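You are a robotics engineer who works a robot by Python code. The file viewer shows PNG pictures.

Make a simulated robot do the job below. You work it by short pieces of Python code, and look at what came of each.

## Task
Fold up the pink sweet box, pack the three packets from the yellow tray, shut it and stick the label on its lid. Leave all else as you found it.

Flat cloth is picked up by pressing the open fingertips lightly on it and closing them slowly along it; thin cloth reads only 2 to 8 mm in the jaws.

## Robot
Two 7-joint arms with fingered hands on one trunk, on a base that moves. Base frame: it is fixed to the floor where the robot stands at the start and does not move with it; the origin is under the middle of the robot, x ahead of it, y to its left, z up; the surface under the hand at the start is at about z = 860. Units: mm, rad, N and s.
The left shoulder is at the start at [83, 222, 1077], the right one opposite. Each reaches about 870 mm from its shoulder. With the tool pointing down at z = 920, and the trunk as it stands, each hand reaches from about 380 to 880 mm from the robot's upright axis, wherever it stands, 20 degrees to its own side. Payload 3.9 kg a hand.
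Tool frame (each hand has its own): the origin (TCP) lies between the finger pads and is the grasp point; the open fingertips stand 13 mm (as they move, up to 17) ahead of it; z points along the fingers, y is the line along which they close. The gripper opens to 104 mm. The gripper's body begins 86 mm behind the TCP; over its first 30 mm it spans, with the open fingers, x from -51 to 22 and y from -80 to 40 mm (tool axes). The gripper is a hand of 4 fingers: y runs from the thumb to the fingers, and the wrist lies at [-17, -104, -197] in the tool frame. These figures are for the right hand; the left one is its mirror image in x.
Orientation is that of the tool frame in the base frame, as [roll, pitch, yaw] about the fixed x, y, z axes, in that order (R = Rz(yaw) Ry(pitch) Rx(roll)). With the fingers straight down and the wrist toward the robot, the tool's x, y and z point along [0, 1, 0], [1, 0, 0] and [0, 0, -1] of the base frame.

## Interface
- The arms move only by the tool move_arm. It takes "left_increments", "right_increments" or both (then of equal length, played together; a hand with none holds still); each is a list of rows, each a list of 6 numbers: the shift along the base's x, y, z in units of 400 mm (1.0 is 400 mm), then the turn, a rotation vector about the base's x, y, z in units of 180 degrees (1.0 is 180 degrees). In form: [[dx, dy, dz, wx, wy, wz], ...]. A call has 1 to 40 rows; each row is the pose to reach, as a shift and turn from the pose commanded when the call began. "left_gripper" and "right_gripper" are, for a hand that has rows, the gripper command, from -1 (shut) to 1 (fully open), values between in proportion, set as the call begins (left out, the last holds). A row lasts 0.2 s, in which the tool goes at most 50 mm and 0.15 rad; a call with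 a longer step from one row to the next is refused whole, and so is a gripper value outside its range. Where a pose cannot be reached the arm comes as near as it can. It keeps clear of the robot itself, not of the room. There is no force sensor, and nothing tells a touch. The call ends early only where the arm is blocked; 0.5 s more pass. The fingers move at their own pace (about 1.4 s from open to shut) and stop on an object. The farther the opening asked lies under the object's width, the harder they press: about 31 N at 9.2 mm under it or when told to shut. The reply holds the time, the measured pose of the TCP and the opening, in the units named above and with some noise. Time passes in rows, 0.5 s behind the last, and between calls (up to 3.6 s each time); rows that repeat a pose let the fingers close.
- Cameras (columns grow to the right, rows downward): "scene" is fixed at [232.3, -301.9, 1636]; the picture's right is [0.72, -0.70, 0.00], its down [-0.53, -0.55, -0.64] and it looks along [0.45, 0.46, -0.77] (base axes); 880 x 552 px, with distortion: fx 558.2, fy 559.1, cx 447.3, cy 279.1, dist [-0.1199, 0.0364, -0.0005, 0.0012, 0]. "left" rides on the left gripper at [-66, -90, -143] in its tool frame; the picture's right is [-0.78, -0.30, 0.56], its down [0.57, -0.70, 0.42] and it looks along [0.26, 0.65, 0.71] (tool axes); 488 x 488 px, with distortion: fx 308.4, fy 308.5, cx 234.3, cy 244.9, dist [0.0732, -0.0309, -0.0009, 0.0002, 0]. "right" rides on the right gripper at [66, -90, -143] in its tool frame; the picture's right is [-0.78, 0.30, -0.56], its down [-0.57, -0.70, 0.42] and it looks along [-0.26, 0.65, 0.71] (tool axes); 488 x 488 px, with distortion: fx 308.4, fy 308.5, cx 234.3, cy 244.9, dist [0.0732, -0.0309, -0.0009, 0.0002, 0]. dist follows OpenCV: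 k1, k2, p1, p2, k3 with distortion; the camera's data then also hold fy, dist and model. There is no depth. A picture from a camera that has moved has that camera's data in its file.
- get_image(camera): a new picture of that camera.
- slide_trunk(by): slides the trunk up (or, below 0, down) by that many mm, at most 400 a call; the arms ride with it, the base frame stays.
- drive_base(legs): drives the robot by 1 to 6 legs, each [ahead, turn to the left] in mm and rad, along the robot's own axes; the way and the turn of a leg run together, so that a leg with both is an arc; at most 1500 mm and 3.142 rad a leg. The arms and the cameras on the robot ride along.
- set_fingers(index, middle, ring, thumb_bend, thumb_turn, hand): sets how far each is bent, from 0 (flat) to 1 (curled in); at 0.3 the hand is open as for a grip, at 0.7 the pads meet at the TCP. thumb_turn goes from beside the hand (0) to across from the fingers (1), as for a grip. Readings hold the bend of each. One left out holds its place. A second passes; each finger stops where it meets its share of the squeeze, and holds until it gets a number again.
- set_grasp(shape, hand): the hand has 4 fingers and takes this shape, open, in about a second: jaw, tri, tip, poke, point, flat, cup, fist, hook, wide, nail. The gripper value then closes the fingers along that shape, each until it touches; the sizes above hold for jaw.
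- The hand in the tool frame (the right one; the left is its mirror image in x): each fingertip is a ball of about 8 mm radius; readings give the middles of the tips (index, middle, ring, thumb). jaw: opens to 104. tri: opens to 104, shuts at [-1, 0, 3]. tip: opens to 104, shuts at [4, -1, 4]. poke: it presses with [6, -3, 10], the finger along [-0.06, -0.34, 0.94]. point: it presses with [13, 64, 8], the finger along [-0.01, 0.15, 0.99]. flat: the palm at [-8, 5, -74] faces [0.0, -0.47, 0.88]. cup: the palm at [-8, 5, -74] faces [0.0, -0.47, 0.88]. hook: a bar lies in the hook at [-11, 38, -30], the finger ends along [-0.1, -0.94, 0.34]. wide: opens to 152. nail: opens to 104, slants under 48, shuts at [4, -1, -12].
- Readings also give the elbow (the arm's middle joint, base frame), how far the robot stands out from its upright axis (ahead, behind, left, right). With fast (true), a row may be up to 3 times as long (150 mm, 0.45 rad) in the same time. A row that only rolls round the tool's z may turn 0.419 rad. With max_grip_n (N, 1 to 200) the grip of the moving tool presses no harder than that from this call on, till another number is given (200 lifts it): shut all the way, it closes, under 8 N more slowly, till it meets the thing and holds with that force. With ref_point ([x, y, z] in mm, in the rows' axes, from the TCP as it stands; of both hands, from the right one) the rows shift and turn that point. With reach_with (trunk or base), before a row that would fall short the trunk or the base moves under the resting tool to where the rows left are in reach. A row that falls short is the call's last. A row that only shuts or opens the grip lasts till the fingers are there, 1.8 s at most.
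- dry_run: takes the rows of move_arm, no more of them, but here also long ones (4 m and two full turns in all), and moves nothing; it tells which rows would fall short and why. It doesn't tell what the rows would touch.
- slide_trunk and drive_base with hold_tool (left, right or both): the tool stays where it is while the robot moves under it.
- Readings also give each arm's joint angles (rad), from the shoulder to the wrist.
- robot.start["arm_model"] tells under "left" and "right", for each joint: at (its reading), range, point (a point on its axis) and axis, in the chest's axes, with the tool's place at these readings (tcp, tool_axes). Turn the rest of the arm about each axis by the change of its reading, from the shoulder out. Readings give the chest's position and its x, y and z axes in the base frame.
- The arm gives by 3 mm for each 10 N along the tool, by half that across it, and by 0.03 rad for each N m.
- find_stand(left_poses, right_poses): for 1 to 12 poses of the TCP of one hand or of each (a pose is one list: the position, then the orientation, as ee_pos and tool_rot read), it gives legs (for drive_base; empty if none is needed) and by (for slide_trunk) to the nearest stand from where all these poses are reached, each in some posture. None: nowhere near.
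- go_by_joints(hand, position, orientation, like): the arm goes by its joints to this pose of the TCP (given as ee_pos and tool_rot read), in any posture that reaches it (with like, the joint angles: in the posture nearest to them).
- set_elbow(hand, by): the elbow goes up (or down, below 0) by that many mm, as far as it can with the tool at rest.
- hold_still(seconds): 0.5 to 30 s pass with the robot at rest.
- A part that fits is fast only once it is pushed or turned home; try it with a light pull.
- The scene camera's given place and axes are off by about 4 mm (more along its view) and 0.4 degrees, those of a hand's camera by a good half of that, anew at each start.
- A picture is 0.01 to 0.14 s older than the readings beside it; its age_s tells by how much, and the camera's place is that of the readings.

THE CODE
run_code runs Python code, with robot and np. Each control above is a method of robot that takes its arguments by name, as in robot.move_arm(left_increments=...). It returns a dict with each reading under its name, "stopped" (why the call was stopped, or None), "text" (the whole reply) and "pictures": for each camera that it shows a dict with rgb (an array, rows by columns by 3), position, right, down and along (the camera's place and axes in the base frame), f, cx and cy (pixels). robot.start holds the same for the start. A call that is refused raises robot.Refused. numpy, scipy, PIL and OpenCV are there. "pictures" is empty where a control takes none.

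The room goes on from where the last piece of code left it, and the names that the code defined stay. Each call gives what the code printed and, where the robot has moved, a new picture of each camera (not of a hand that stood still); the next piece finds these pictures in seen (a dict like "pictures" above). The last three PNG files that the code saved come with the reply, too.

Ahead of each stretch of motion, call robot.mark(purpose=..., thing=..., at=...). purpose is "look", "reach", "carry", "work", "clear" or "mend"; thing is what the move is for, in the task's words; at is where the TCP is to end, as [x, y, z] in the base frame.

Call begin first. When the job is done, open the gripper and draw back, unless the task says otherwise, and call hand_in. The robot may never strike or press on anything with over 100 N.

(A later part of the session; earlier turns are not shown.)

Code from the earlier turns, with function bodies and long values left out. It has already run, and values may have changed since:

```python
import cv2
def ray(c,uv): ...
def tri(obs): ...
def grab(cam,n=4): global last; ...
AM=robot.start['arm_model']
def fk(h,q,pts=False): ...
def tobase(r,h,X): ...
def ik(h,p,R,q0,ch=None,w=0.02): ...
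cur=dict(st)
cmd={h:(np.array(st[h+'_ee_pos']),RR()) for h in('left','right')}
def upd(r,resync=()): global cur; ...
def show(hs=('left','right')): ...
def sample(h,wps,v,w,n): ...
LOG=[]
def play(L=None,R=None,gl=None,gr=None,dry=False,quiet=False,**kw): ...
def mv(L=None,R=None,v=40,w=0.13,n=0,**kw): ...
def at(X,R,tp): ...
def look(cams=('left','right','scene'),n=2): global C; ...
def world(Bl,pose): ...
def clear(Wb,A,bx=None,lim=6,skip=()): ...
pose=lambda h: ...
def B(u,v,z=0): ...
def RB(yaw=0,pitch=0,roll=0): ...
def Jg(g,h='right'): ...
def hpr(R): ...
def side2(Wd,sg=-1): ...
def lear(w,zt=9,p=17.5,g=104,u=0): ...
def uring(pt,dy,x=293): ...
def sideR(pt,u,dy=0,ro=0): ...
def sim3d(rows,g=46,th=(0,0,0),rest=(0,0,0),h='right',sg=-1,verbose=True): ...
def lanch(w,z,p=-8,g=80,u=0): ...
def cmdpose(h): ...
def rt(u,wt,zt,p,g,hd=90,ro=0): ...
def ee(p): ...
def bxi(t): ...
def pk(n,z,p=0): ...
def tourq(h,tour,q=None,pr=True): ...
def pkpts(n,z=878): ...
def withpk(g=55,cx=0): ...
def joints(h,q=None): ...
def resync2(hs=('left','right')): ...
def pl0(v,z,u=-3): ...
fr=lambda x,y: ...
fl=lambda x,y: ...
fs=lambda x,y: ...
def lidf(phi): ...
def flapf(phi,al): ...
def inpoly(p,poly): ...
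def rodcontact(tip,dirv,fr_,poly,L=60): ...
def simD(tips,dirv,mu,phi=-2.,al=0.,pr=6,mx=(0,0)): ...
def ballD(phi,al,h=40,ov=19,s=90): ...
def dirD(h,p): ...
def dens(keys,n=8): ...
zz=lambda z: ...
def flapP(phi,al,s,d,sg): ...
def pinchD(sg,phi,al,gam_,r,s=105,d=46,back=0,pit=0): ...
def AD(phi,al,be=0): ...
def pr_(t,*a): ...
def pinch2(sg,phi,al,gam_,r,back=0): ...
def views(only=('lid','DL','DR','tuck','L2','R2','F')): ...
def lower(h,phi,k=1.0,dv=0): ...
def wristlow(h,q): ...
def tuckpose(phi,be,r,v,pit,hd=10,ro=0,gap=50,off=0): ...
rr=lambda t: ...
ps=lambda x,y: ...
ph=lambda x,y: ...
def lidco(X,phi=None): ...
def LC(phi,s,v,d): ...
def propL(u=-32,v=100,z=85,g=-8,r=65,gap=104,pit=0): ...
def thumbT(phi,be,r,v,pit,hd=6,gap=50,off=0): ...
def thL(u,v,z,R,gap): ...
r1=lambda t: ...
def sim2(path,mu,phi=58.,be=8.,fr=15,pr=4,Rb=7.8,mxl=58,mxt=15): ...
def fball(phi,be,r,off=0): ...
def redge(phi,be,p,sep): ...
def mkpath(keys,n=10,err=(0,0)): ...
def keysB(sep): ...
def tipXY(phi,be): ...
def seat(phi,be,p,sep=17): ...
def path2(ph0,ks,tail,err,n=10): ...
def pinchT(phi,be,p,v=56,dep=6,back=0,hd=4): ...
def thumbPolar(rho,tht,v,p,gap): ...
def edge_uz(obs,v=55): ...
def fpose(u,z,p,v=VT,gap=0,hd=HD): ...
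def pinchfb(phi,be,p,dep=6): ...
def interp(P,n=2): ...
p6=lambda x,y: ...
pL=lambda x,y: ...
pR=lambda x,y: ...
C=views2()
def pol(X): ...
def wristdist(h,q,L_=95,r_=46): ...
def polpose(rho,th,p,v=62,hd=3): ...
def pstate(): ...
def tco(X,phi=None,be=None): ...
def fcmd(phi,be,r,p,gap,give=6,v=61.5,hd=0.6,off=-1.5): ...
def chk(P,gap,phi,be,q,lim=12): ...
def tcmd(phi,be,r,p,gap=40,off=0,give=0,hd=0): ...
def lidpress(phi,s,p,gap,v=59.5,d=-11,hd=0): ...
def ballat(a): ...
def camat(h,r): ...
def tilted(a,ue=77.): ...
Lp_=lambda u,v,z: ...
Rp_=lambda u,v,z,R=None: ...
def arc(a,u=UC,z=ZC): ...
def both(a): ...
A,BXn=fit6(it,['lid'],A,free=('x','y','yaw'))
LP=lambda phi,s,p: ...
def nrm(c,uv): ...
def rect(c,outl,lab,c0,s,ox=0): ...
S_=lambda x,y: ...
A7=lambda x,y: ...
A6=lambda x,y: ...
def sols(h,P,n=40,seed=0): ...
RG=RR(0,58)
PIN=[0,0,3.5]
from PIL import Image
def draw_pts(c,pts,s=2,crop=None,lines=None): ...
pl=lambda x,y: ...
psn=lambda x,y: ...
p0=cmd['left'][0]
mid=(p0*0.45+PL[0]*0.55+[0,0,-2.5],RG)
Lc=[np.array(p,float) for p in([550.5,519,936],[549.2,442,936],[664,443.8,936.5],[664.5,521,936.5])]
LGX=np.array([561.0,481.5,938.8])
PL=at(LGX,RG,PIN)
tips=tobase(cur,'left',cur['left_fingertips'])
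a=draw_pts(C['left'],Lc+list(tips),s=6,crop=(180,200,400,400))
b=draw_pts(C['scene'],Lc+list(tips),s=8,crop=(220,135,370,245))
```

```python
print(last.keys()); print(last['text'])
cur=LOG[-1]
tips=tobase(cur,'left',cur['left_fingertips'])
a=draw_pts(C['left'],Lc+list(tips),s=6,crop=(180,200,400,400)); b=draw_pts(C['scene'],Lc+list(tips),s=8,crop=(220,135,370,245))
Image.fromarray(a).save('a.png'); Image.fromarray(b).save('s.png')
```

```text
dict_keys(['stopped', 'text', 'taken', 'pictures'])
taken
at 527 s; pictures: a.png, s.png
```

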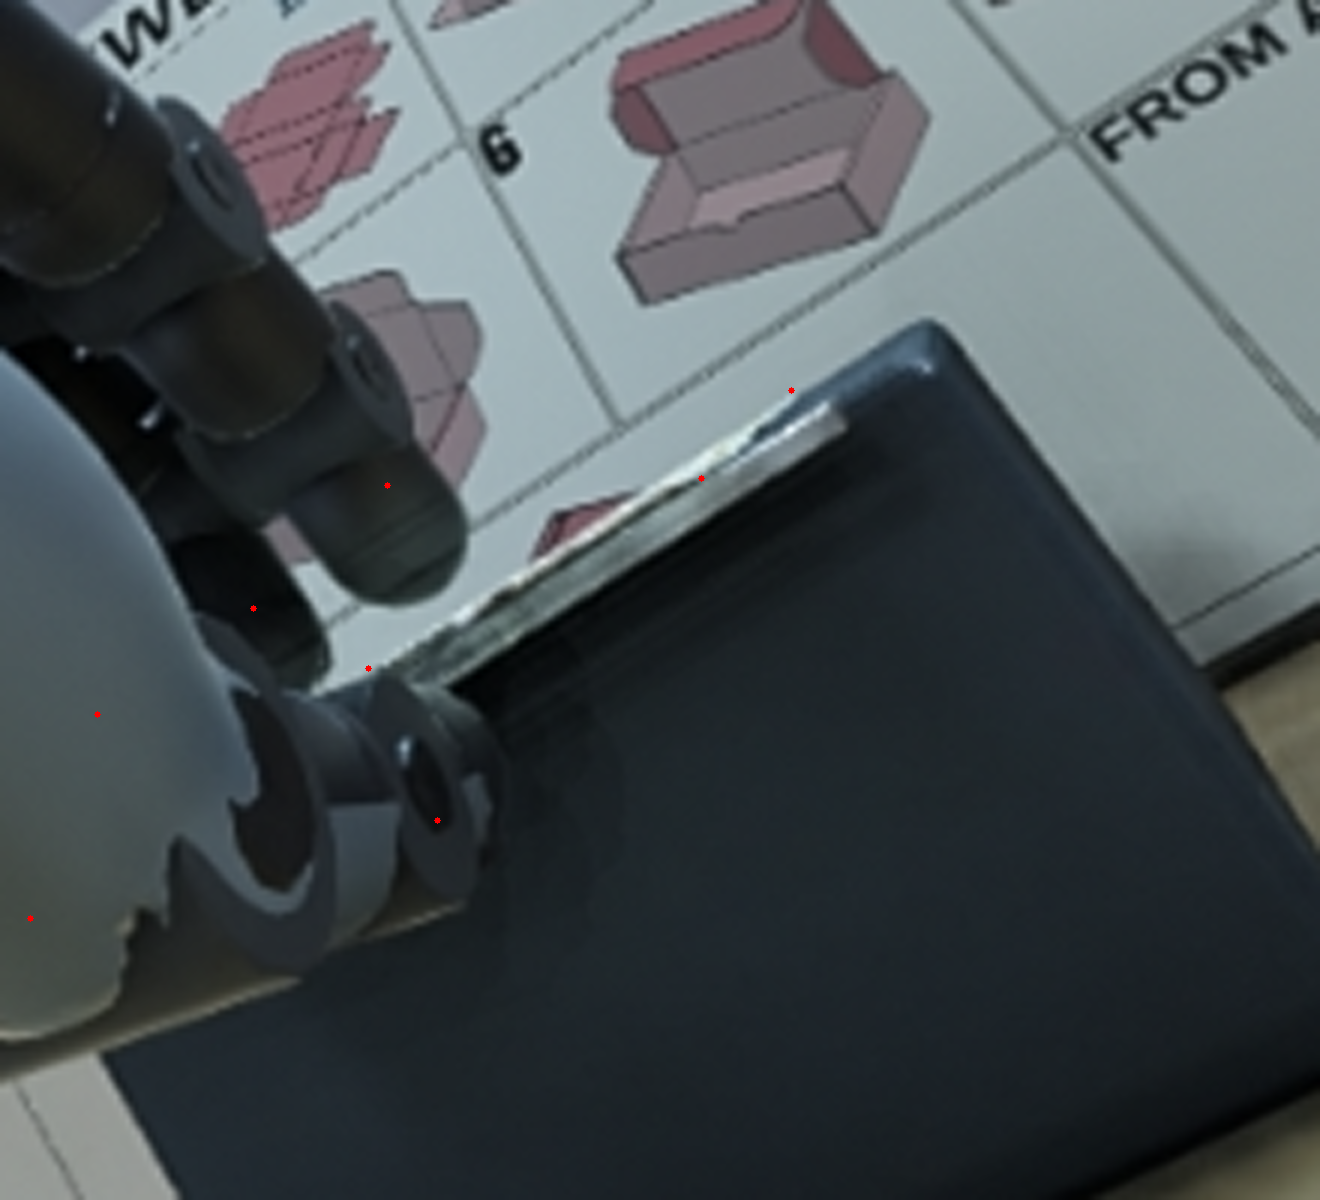

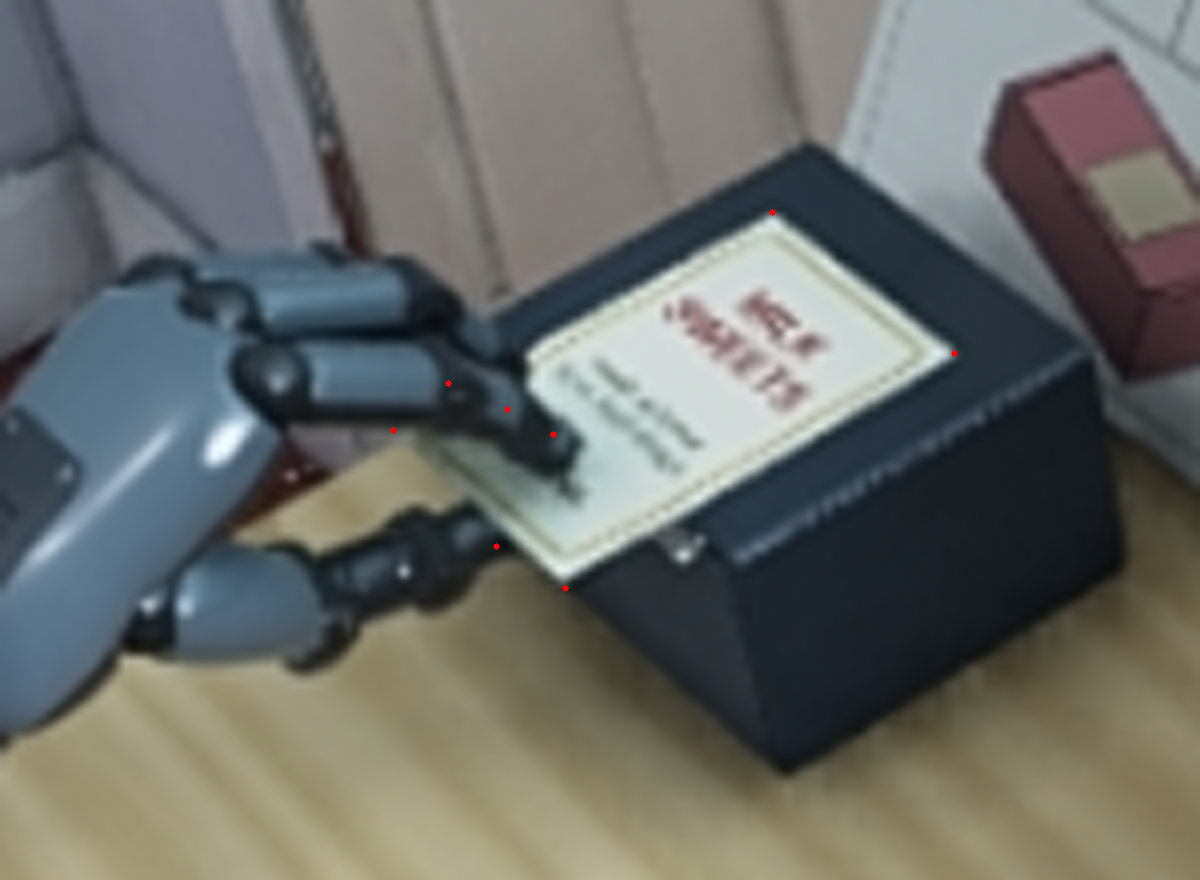

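```python
r=robot.hold_still(seconds=0.7); upd(r); LOG.append(r); show(['left'])
look(n=3)
def lv(c1=(180,200,400,400),c2=(220,135,370,245),s1=6,s2=8):
    tips=tobase(cur,'left',cur['left_fingertips'])
    a=draw_pts(C['left'],Lc+list(tips),s=s1,crop=c1); b=draw_pts(C['scene'],Lc+list(tips),s=s2,crop=c2)
    Image.fromarray(a).save('a.png'); Image.fromarray(b).save('s.png')
lv()
```

```text
t 527.5 stopped None chest [-139.3, -0.6, 1139.6]
left [558.9, 479.4, 942.8] err [ 0.9 -2.1  2.1] [ 0.002 -0.006  0.001] gap 1.2 jaw q [1.0, 1.54, -1.52, 1.64, 2.1, 0.73, -0.36]
    tips [[-6.9, 4.3, 3.6], [11.0, 5.3, 4.0], [30.7, 3.1, -0.1], [-0.1, -8.5, 1.5]] bend [0.71, 0.71, 0.71, 0.68, 1.0]
    base [[564.2, 472.5, 944.6], [565.1, 490.4, 945.2], [560.4, 510.1, 945.6], [555.7, 479.3, 934.8]]
at 528 s; pictures: scene, left, a.png, s.png
```

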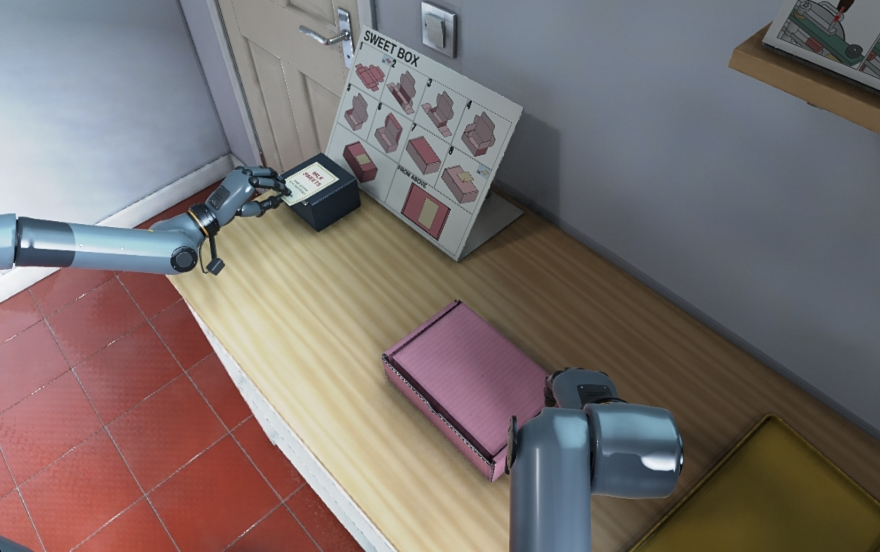

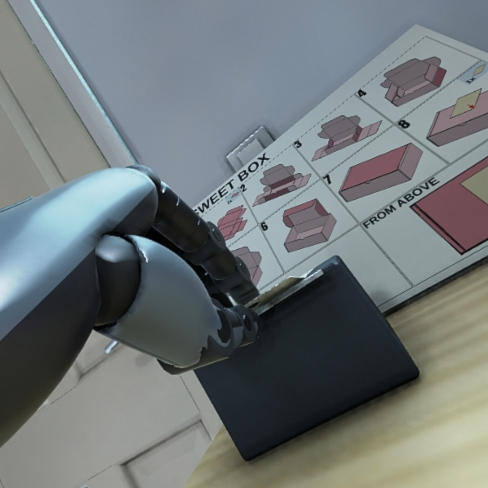

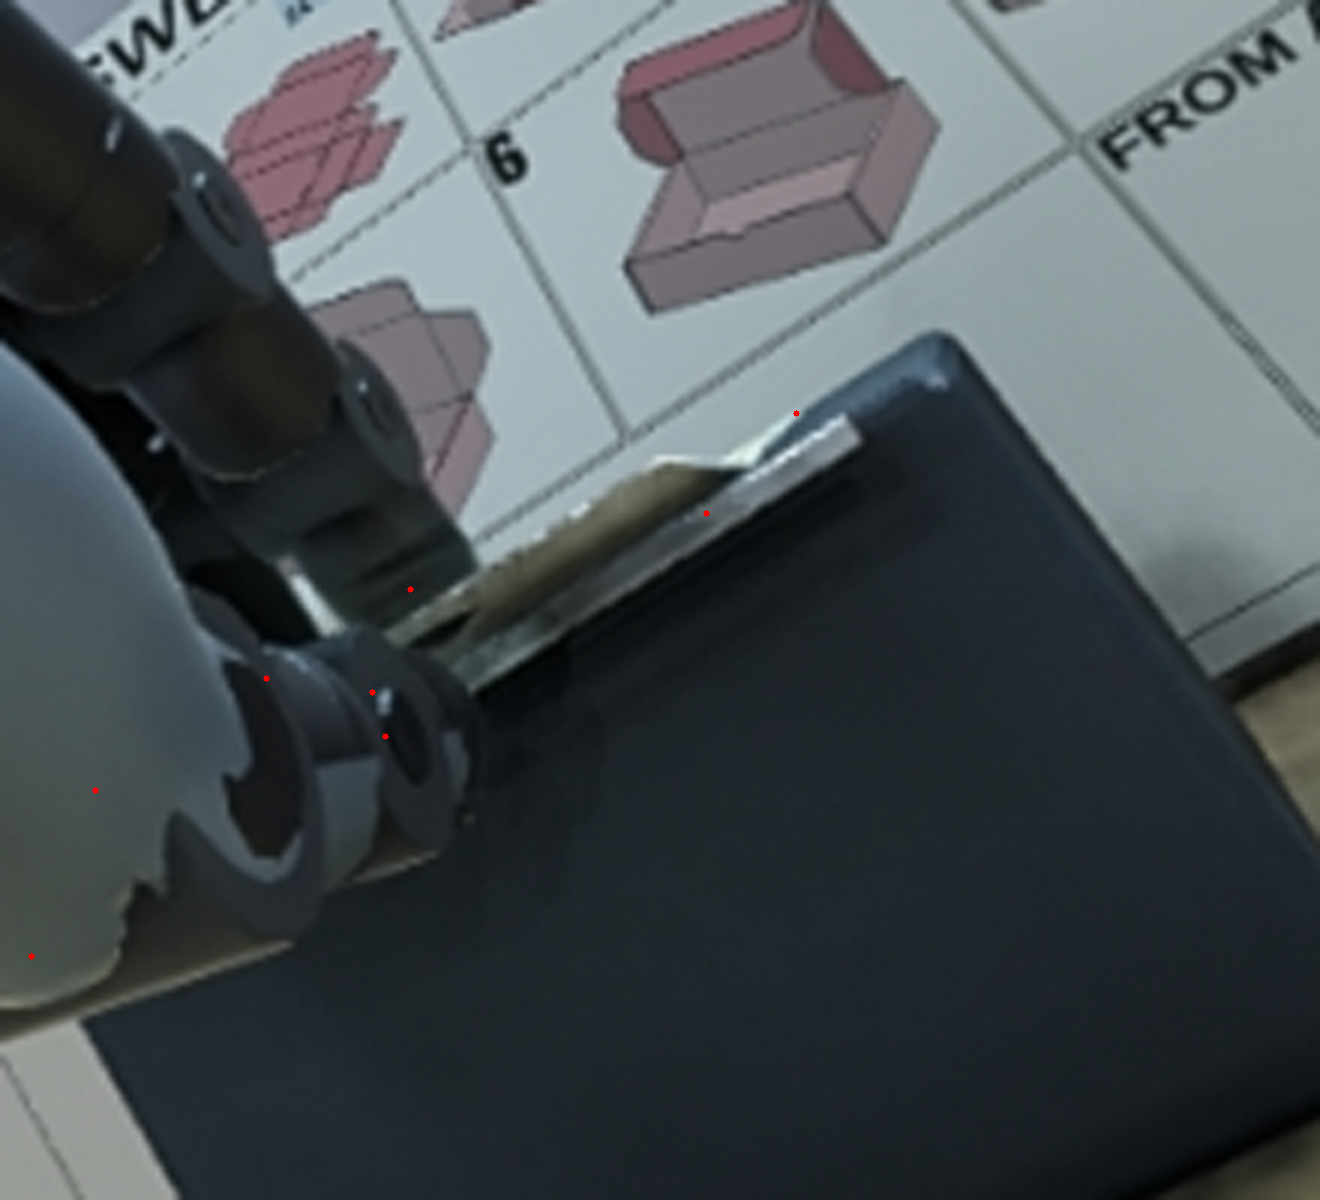

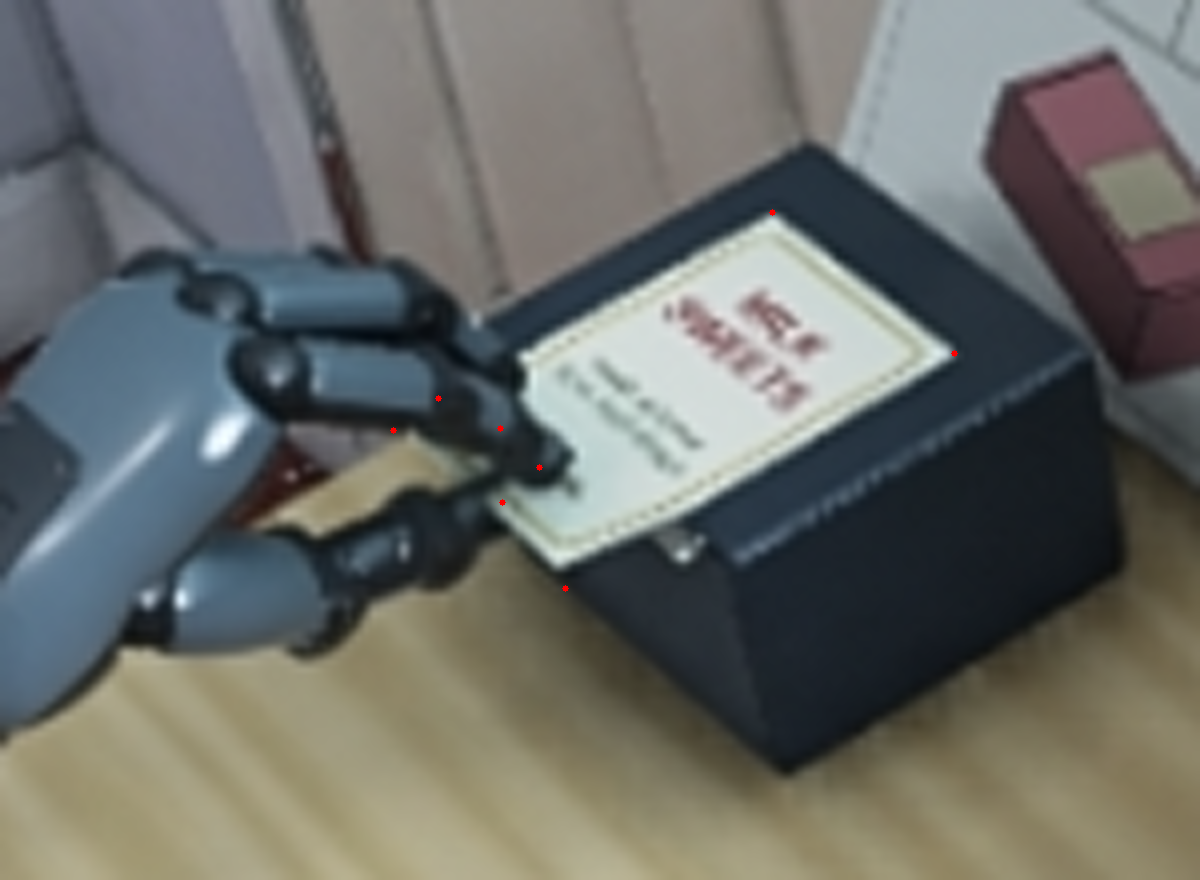

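```python
W1=[at(p,RG,PIN) for p in([564.5,481.5,958],[571,481.5,982],[576,481.5,1000],[574,481.5,1030])]
play(L=sample('left',W1,10,0.1,10),dry=True)
robot.mark(purpose='work',thing='label',at=[float(v) for v in W1[-1][0]])
play(L=sample('left',W1,10,0.1,10))
look(n=3); lv(c1=(140,180,440,480),c2=(200,100,380,250),s1=4,s2=7)
```

```text
every row is in reach
t 529.9 stopped None chest [-139.0, -0.3, 1139.5]
left [570.3, 482.1, 1031.5] err [-0.7  0.6 -0.4] [-0.003  0.001  0.001] gap 0.5 jaw q [1.12, 1.67, -1.44, 1.7, 2.25, 0.54, -0.47]
    tips [[-7.4, 4.2, 3.6], [10.9, 3.9, 4.3], [29.4, -0.5, -0.5], [-0.2, -7.9, 1.8]] bend [0.71, 0.71, 0.72, 0.68, 1.0]
    base [[575.6, 474.7, 1033.2], [576.0, 493.0, 1032.5], [569.6, 511.5, 1031.3], [567.6, 481.9, 1023.8]]
at 530 s; pictures: scene, left, a.png, s.png
```

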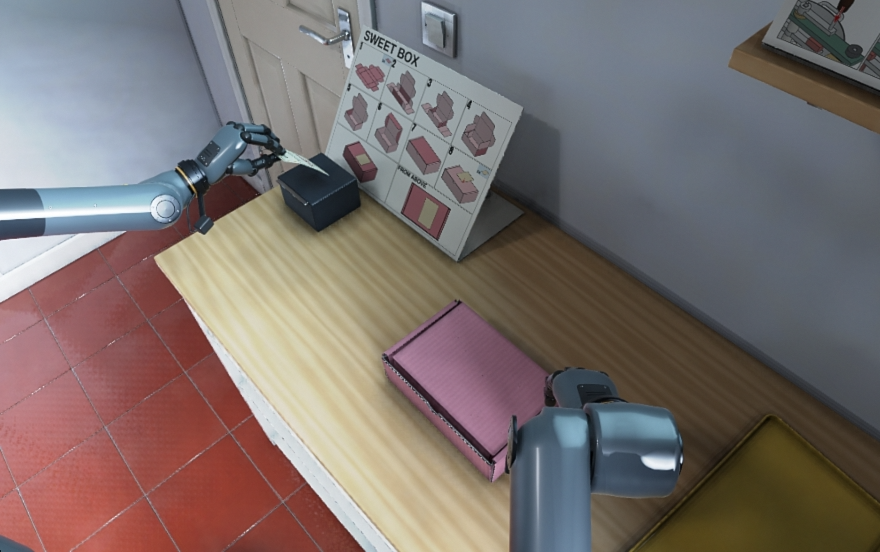

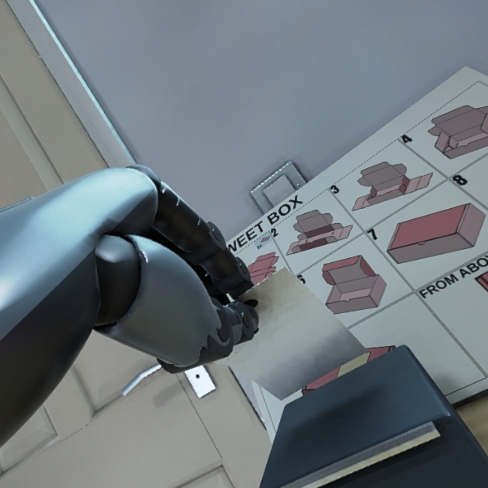

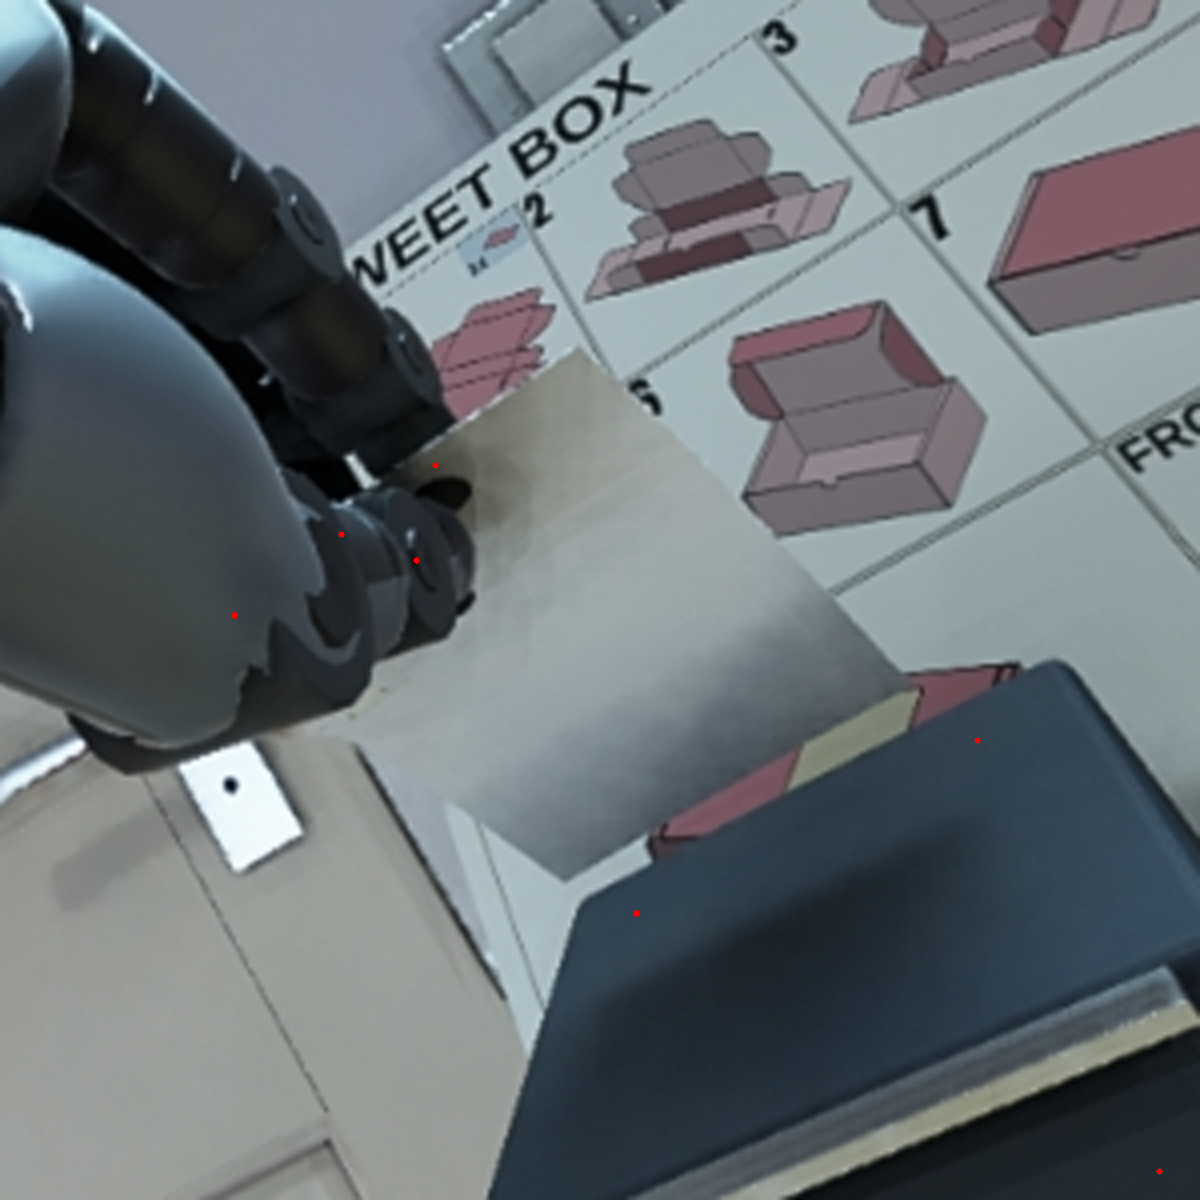

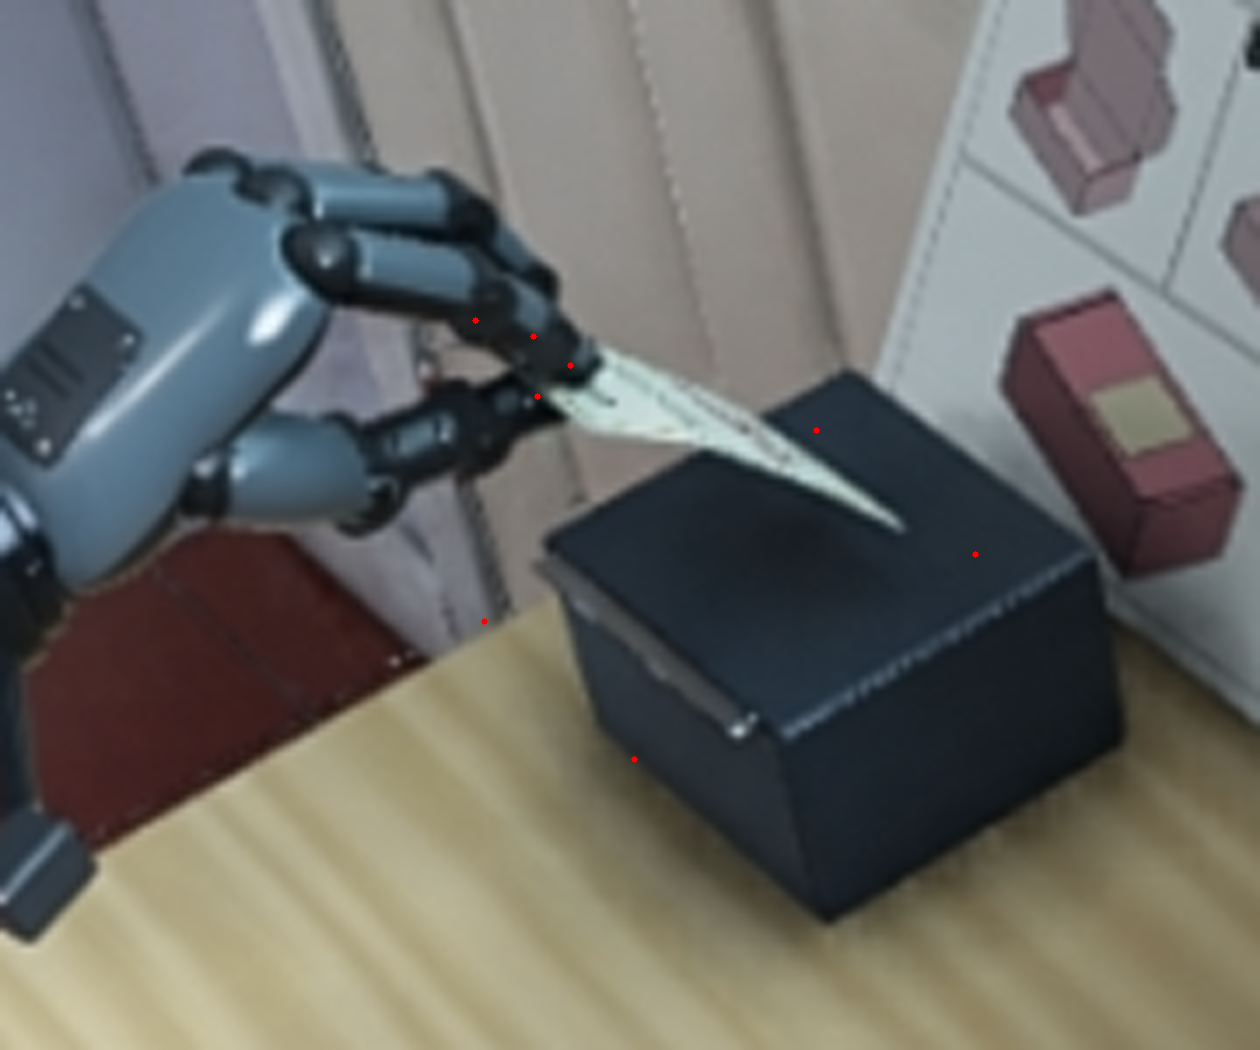

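```python
pl=lambda x,y:((x+.5)/4-.5+140,(y+.5)/4-.5+180); psn=lambda x,y:((x+.5)/7-.5+200,(y+.5)/7-.5+100)
NR_,e1=tri([(C['left'],pl(580,346)),(C['scene'],psn(588,433))]); FR_,e2=tri([(C['left'],pl(910,680)),(C['scene'],psn(906,531))])
print(NR_,e1,FR_,e2,np.linalg.norm(FR_-NR_))
d=ray(C['left'],pl(568,882))[0]; o=C['left']['position']
ts=np.linspace(200,330,1301); Pp=o+ts[:,None]*d
k=np.argmin(np.abs(Pp[:,2]-FR_[2])); print('FL at same z',Pp[k],np.linalg.norm(Pp[k]-FR_))
dd=np.abs(np.linalg.norm(Pp-FR_,axis=1)-77); ks=[i for i in range(1,len(dd)-1) if dd[i]<dd[i-1] and dd[i]<=dd[i+1]]; print([Pp[i].round(1) for i in ks])
p,Rm=pose('left'); print('tool',((np.array([NR_,FR_,Pp[k]])-p)@Rm).round(1))
print(np.degrees(np.arctan2(NR_[2]-FR_[2],FR_[0]-NR_[0])))
LOGC=globals().get('LOGC',{}); LOGC['peel']=(C,p,Rm)
```

```text
[ 562.34900476  445.02663237 1035.4286355 ] [0.0, 0.0] [644.59682003 444.78725983 956.39599129] [0.7, 0.7] 114.0654166118996
FL at same z [637.11829546 518.23661399 956.38857886] 73.82910003135844
[array([591.1, 498.1, 971.2]), array([645.1, 521.7, 953.8])]
tool [[-37.1  -1.   -8.8]
 [-37.2 -24.4 102.8]
 [ 36.3 -28.1  96.5]]
43.85794389119895
at 530 s; pictures: none, as the robot has not moved
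```

```python
cs=grab('scene',12)
im=cv2.resize(cs['rgb'][150:270,380:490],None,fx=10,fy=10,interpolation=cv2.INTER_CUBIC)
Image.fromarray(im).save('s.png')
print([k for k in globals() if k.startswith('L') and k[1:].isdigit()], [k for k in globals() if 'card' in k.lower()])
```

```text
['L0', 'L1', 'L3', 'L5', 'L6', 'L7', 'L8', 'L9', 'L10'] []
at 530 s; pictures: s.png
```

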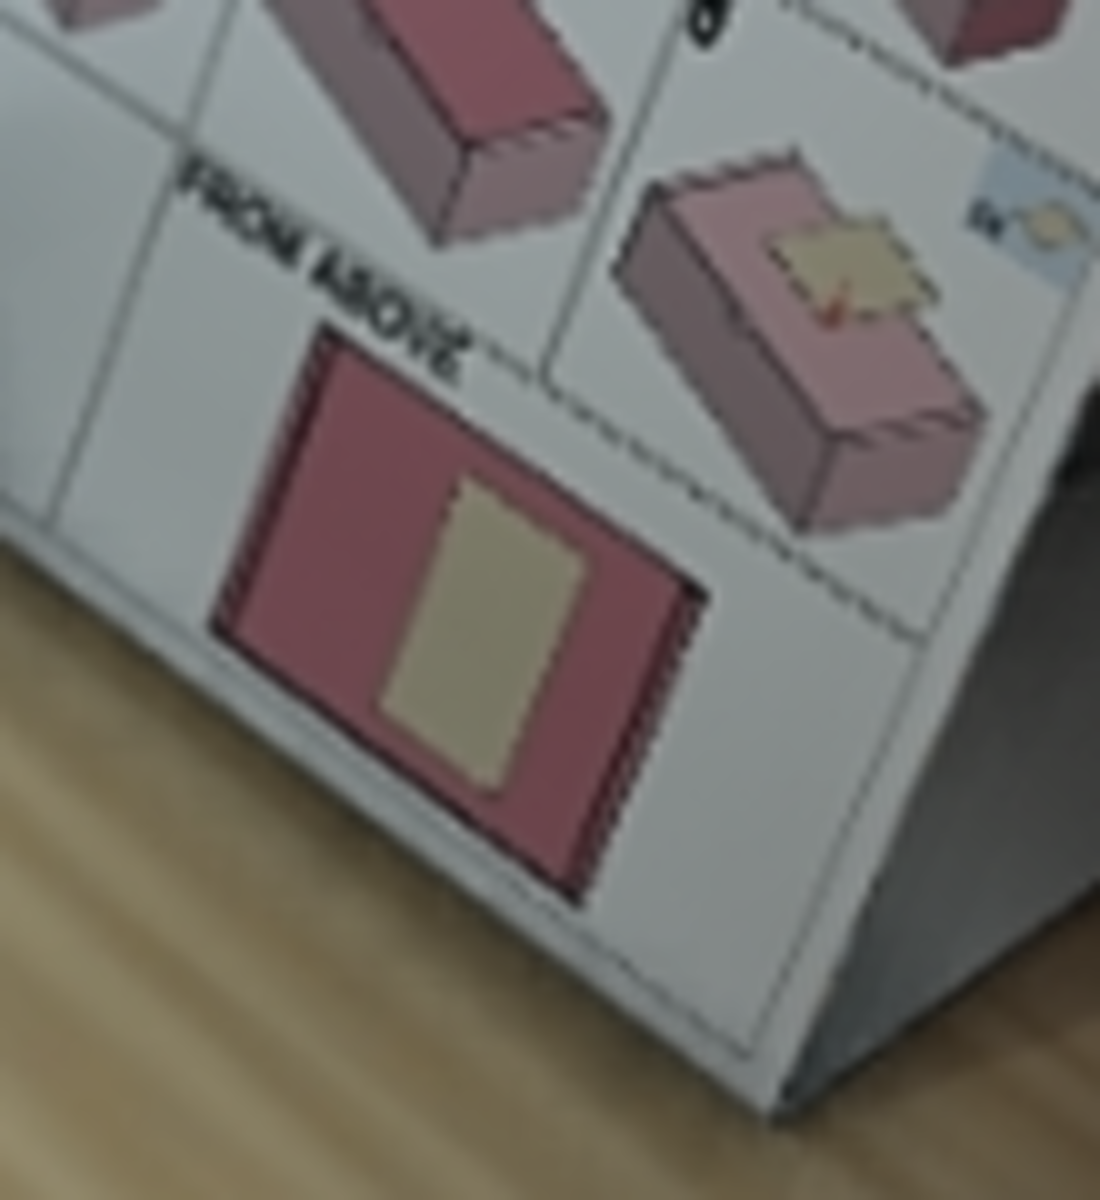

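```python
src=np.float32([[322,322],[709,596],[581,910],[207,626]]); dst=np.float32([[78,118.4],[78,-118.4],[-78,-118.4],[-78,118.4]])
Hm=cv2.getPerspectiveTransform(src,dst)
q=cv2.perspectiveTransform(np.float32([[[465,473],[589,561],[498,800],[378,710]]]),Hm)[0]; print(q.round(1),q.mean(0))
```

```text
[[ 58.6  18.7]
 [ 58.8 -56.8]
 [-59.7 -58.9]
 [-59.8  16.1]] [ -0.51891136 -20.223377  ]
at 530 s; pictures: none, as the robot has not moved
```

```python
print(A)
ch=np.array(cur['chest position'])
for pit in (40,45,50,58):
    Rl=RB(0,pit); P_=at(B(-43,-20.5,69+24),Rl,PIN)
    s=sols('left',P_,n=20)
    print(pit,len(s),[ (q.round(2).tolist()) for q in s[:6]])
    for g in(0,14):
        Wb=world(Jg(g,'left'),P_); print('  clear',g,clear(Wb,A,lim=25))
```

```text
{'F': 87.4, 'B': 87.66224383702759, 'lid': 92.33775616297241, 'FL': 88.0, 'FR': 90.0, 'BR': 90.0, 'BL': 88.0, 'L1': 89.0, 'L2': 90.0, 'L3': 90.0, 'R1': 90.0, 'R2': 90.0, 'R3': 90.0, 'DL': 87.22909343051133, 'DR': 86.33584378685856, 'tuck': 88}
40 20 [[0.29, -0.3, -0.54, 1.62, -0.91, -0.89, 0.74], [1.95, 0.53, -2.2, 1.87, 0.3, -1.28, 2.45], [1.74, 0.6, -1.69, 1.75, -2.8, 1.33, -1.22], [1.66, 0.62, -1.6, 1.77, -2.85, 1.35, -1.29], [0.74, 0.36, -0.71, 1.86, 2.85, 1.29, -2.16], [1.85, 0.56, -1.8, 1.74, -2.73, 1.3, -1.12]]
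  clear 0 {'F': ('thumb2', 16.1), 'lid': ('thumbT', 10.1), 'tuck': ('thumb2', 13.6)}
  clear 14 {'F': ('thumb2', 10.7), 'lid': ('thumbT', 5.4), 'tuck': ('thumb2', 8.3)}
45 19 [[0.26, -0.26, -0.56, 1.61, -1.01, -0.8, 0.85], [1.91, 0.5, -2.21, 1.86, 0.22, -1.37, 2.48], [1.81, 0.54, -1.8, 1.76, -2.85, 1.38, -1.08], [0.7, 0.36, -0.74, 1.88, 2.73, 1.24, -2.11], [1.81, 0.54, -1.8, 1.76, -2.85, 1.38, -1.08], [0.38, -0.05, -0.69, 1.63, -0.88, -0.96, 1.01]]
  clear 0 {'F': ('thumb2', 13.6), 'lid': ('thumbT', 9.5), 'tuck': ('thumb2', 11.8)}
  clear 14 {'F': ('thumb2', 8.2), 'lid': ('thumbT', 4.3), 'tuck': ('thumb2', 6.2)}
50 18 [[0.72, 0.4, -0.82, 1.89, 2.64, 1.23, -2.0], [1.88, 0.47, -2.23, 1.83, 0.15, -1.45, 2.52], [1.91, 0.44, -1.94, 1.75, -2.85, 1.43, -0.92], [0.47, 0.16, -0.6, 1.9, 2.5, 1.04, -2.27], [1.91, 0.44, -1.94, 1.75, -2.85, 1.43, -0.92], [0.4, 0.04, -0.75, 1.62, -0.97, -0.94, 1.18]]
  clear 0 {'F': ('thumb2', 11.2), 'lid': ('thumbT', 9.0), 'tuck': ('thumb2', 9.7)}
  clear 14 {'F': ('thumb2', 5.3), 'lid': ('thumbT', 3.3), 'tuck': ('thumb2', 4.0)}
58 17 [[0.32, 0.01, -0.7, 1.56, -1.27, -0.79, 1.37], [1.35, 0.58, -1.48, 1.83, 2.85, 1.53, -1.35], [1.99, 0.29, -2.1, 1.7, -2.85, 1.54, -0.72], [0.25, -0.03, -0.52, 1.9, 2.23, 0.74, -2.31], [0.48, 0.2, -0.88, 1.58, -1.09, -0.97, 1.47], [1.57, 0.53, -2.02, 1.74, -0.18, -1.57, 2.32]]
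  clear 0 {'F': ('thumb2', 7.5), 'lid': ('thumb2', 5.7), 'tuck': ('thumb2', 5.7)}
  clear 14 {'F': ('thumb2', 0.9), 'lid': ('thumb2', 0.5), 'tuck': ('thumb2', 0.7)}
at 530 s; pictures: none, as the robot has not moved
```

```python
print(AM['left']['range']); print(cur['left_elbow'] if 'left_elbow' in cur else [k for k in cur])
q,e1,e2=ik('left',*pose('left'),np.array(cur['left_joint angles']),ch); print(q.round(2),e1,e2)
Rl=RB(0,45); Pa=at(B(-20,-20.5,69+110),Rl,PIN)
rows=sample('left',[Pa],40,0.13,14)
play(L=rows,dry=True)
q=np.array(cur['left_joint angles'])
for i,p in enumerate(rows):
    q,e1,e2=ik('left',*p,q,ch); a_,P_,X_=joints('left',q); print(i,q.round(2),round(e1,1),round(e2,1),'elbow',P_[3].round(),'wr',wristlow('left',q))
```

```text
[[-1.15192, 2.96706], [-0.40143, 2.56563], [-2.56563, 2.56563], [0.03491, 2.51327], [-2.86234, 2.86234], [-2.00713, 2.00713], [-3.00197, 3.00197]]
[29.6, 493.6, 1200.8]
[ 1.12  1.66 -1.45  1.7   2.25  0.53 -0.47] 0.00025409679934250965 0.0005231771105316656
left hand would fall short: row 5, 6, 7, 8, 9, 10, 11, 12, 13, 14 (row 5: joint 5 at its end (1 is at the shoulder); short by 6.0 mm and 0.0 rad; another posture of the arm reaches the last pose; with reach_with the robot looks for a place from which the rows are in reach)
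0 [ 1.18  1.67 -1.46  1.79  2.43  0.55 -0.65] 0.0 0.0 elbow [  32.  492. 1205.] wr (np.float64(110.0), array([ 347.,  460., 1052.]))
1 [ 1.24  1.66 -1.47  1.86  2.59  0.58 -0.81] 0.0 0.0 elbow [  36.  491. 1210.] wr (np.float64(106.3), array([ 343.,  422., 1056.]))
2 [ 1.29  1.64 -1.49  1.93  2.73  0.63 -0.95] 0.0 0.0 elbow [  43.  488. 1212.] wr (np.float64(105.6), array([ 340.,  384., 1061.]))
3 [ 1.34  1.61 -1.49  1.98  2.85  0.68 -1.06] 0.0 0.0 elbow [  53.  484. 1214.] wr (np.float64(107.1), array([ 337.,  346., 1065.]))
4 [ 1.89  1.47 -2.12  2.01  2.85  0.84 -0.87] 0.3 0.9 elbow [  86.  450. 1269.] wr (np.float64(114.6), array([ 334.,  311., 1067.]))
5 [ 1.98  1.36 -2.22  2.04  2.85  0.93 -0.79] 1.1 3.8 elbow [ 105.  430. 1284.] wr (np.float64(113.7), array([ 331.,  281., 1063.]))
6 [ 1.83  1.36 -2.02  2.07  2.85  0.97 -0.89] 1.9 6.8 elbow [ 114.  434. 1263.] wr (np.float64(103.3), array([ 328.,  250., 1057.]))
7 [ 1.41  1.34 -1.52  2.1   2.85  1.01 -1.14] 2.7 9.5 elbow [ 121.  450. 1201.] wr (np.float64(87.8), array([ 323.,  211., 1047.]))
8 [ 0.38  0.35 -0.17  2.06  2.85  0.91 -2.56] 2.2 7.6 elbow [ 72. 307. 897.] wr (np.float64(131.7), array([ 319.,  130., 1070.]))
9 [ 0.36  0.   -0.07  2.03  2.85  0.89 -2.91] 1.3 4.7 elbow [ 62. 212. 878.] wr (np.float64(175.1), array([ 318.,  100., 1087.]))
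10 [ 0.37 -0.1  -0.08  2.01  2.85  0.9  -2.99] 0.4 1.5 elbow [ 63. 182. 881.] wr (np.float64(190.6), array([ 317.,   75., 1095.]))
11 [ 0.4  -0.15 -0.13  1.98  2.79  0.93 -2.97] 0.0 0.0 elbow [ 67. 164. 887.] wr (np.float64(194.1), array([ 315.,   43., 1100.]))
12 [ 0.43 -0.23 -0.19  1.94  2.68  0.95 -2.92] 0.0 0.0 elbow [ 69. 142. 894.] wr (np.float64(194.6), array([ 312.,    5., 1105.]))
13 [ 0.46 -0.29 -0.24  1.88  2.58  0.97 -2.87] 0.0 0.0 elbow [ 71. 120. 903.] wr (np.float64(194.7), array([ 310.,  -33., 1109.]))
at 530 s; pictures: scene
```

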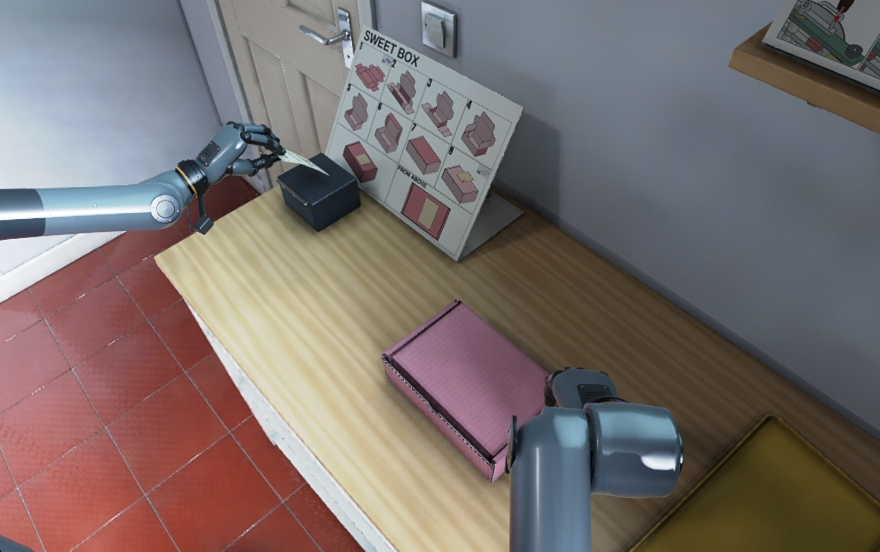

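```python
Rl=RB(0,45); Pa=at(B(-18,-20.5,69+115),Rl,PIN); Pf=at(B(-43,-20.5,69+24),Rl,PIN)
rs=np.random.RandomState(1); out=[]
rg=np.array(AM['left']['range'])
for i in range(120):
    q0=rg[:,0]+(rg[:,1]-rg[:,0])*rs.rand(7); q0[:4]=[rs.uniform(.2,2.2),rs.uniform(-.2,1.2),rs.uniform(-2.4,-.2),1.8]
    q,e1,e2=ik('left',*Pa,q0,ch,w=.002)
    if e1<1 and e2<.5:
        a_,P_,X_=joints('left',q); out.append((q,P_[3]))
out.sort(key=lambda t:(np.sign(t[0][5]),t[1][2]))
last_=None
for q,e in out:
    if last_ is None or np.abs(q-last_).max()>.2: print(q.round(2),e.round(),'margin',np.minimum(q-rg[:,0],rg[:,1]-q).min().round(2)); last_=q
```

```text
[ 0.53 -0.25 -0.5   1.63 -0.8  -1.    0.71] [ 85. 124. 909.] margin 0.16
[ 0.66  0.01 -0.66  1.66 -0.63 -1.15  0.92] [128. 186. 922.] margin 0.42
[ 0.78  0.22 -0.82  1.7  -0.49 -1.25  1.11] [162. 232. 952.] margin 0.62
[ 0.94  0.4  -1.    1.73 -0.33 -1.32  1.31] [192. 270. 999.] margin 0.69
[ 1.13  0.55 -1.2   1.77 -0.18 -1.36  1.52] [ 214.  295. 1057.] margin 0.64
[ 1.36  0.66 -1.43  1.81 -0.03 -1.37  1.74] [ 227.  304. 1123.] margin 0.63
[ 1.65  0.7  -1.74  1.84  0.13 -1.35  2.  ] [ 229.  293. 1203.] margin 0.66
[ 1.86  0.68 -1.95  1.86  0.24 -1.3   2.18] [ 221.  272. 1256.] margin 0.61
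[ 2.22  0.53 -2.3   1.88  0.41 -1.16  2.51] [ 188.  209. 1334.] margin 0.26
[ 0.62 -0.01 -0.37  1.86  2.69  1.14 -2.61] [124. 188. 918.] margin 0.17
[ 0.76  0.2  -0.5   1.85  2.81  1.25 -2.4 ] [161. 236. 951.] margin 0.05
[ 1.66  0.7  -1.43  1.76 -2.85  1.34 -1.47] [ 228.  287. 1215.] margin 0.01
[ 1.89  0.66 -1.66  1.73 -2.72  1.28 -1.28] [ 218.  261. 1269.] margin 0.14
[ 2.16  0.55 -1.96  1.7  -2.56  1.17 -1.04] [ 193.  211. 1326.] margin 0.3
[ 2.37  0.38 -2.2   1.66 -2.41  1.04 -0.83] [ 160.  152. 1361.] margin 0.37
[ 2.62  0.05 -2.49  1.62 -2.2   0.8  -0.52] [  98.   58. 1367.] margin 0.07
[ 2.46  0.29 -2.29  1.65 -2.34  0.98 -0.74] [ 142.  124. 1368.] margin 0.27
at 530 s; pictures: none, as the robot has not moved
```

```python
qT,e1,e2=ik('left',*Pa,np.array([1.36,0.66,-1.43,1.81,-0.03,-1.37,1.74]),ch)
q0=np.array(cur['left_joint angles'])
LABT=np.array([[-37.1,-1,-8.8],[-37.2,-24.4,102.8],[39.5,-26,102],[39.5,-1,-8.8]])
def jp(qs,n=12):
    for t in np.linspace(0,1,n+1):
        s=t*(len(qs)-1); i=min(int(s),len(qs)-2); q=qs[i]+(qs[i+1]-qs[i])*(s-i)
        a_,b_=fk('left',q); a_=a_+ch
        print(round(t,2),q.round(2),a_.round(),np.round(hpr(b_)),'label far',(LABT[1:3]@b_.T+a_).round().tolist())
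jp([q0,qT])
```

```text
0.0 [ 1.12  1.67 -1.44  1.7   2.25  0.54 -0.47] [ 569.  483. 1033.] [ 2. 58. -0.] label far [[644.0, 446.0, 958.0], [642.0, 523.0, 957.0]]
0.08 [ 1.14  1.58 -1.44  1.71  2.06  0.38 -0.29] [ 582.  398. 1008.] [-11.  52.  -3.] label far [[637.0, 343.0, 926.0], [652.0, 418.0, 922.0]]
0.17 [ 1.16  1.5  -1.44  1.72  1.87  0.22 -0.1 ] [581. 322. 981.] [-21.  44.  -5.] label far [[613.0, 259.0, 894.0], [641.0, 330.0, 886.0]]
0.25 [ 1.18  1.41 -1.44  1.73  1.68  0.06  0.08] [572. 258. 955.] [-28.  36.  -8.] label far [[583.0, 195.0, 863.0], [618.0, 262.0, 853.0]]
0.33 [ 1.2   1.33 -1.44  1.74  1.49 -0.1   0.27] [560. 206. 933.] [-31.  27.  -8.] label far [[553.0, 149.0, 837.0], [593.0, 213.0, 825.0]]
0.42 [ 1.22  1.25 -1.44  1.75  1.3  -0.26  0.45] [549. 165. 915.] [-32.  20.  -7.] label far [[531.0, 116.0, 816.0], [572.0, 181.0, 806.0]]
0.5 [ 1.24  1.16 -1.44  1.76  1.11 -0.42  0.64] [543. 131. 905.] [-31.  14.  -5.] label far [[519.0, 92.0, 803.0], [558.0, 158.0, 797.0]]
0.58 [ 1.26  1.08 -1.44  1.76  0.92 -0.58  0.82] [540. 102. 904.] [-28.  11.  -0.] label far [[517.0, 71.0, 798.0], [553.0, 139.0, 798.0]]
0.67 [ 1.28  0.99 -1.44  1.77  0.73 -0.74  1.  ] [542.  74. 912.] [-23.  11.   4.] label far [[525.0, 49.0, 804.0], [556.0, 119.0, 810.0]]
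0.75 [ 1.3   0.91 -1.44  1.78  0.54 -0.9   1.19] [545.  44. 931.] [-18.  15.   8.] label far [[541.0, 22.0, 822.0], [564.0, 94.0, 833.0]]
0.83 [ 1.32  0.82 -1.44  1.79  0.35 -1.06  1.37] [545.  12. 961.] [-11.  23.   9.] label far [[558.0, -11.0, 853.0], [573.0, 63.0, 865.0]]
0.92 [ 1.34  0.74 -1.44  1.8   0.16 -1.22  1.56] [ 540.  -21. 1001.] [-4. 34.  7.] label far [[573.0, -51.0, 898.0], [579.0, 25.0, 907.0]]
1.0 [ 1.36  0.66 -1.44  1.81 -0.03 -1.37  1.74] [ 524.  -55. 1049.] [-0. 45. -0.] label far [[578.0, -94.0, 959.0], [579.0, -17.0, 958.0]]
at 530 s; pictures: none, as the robot has not moved
```

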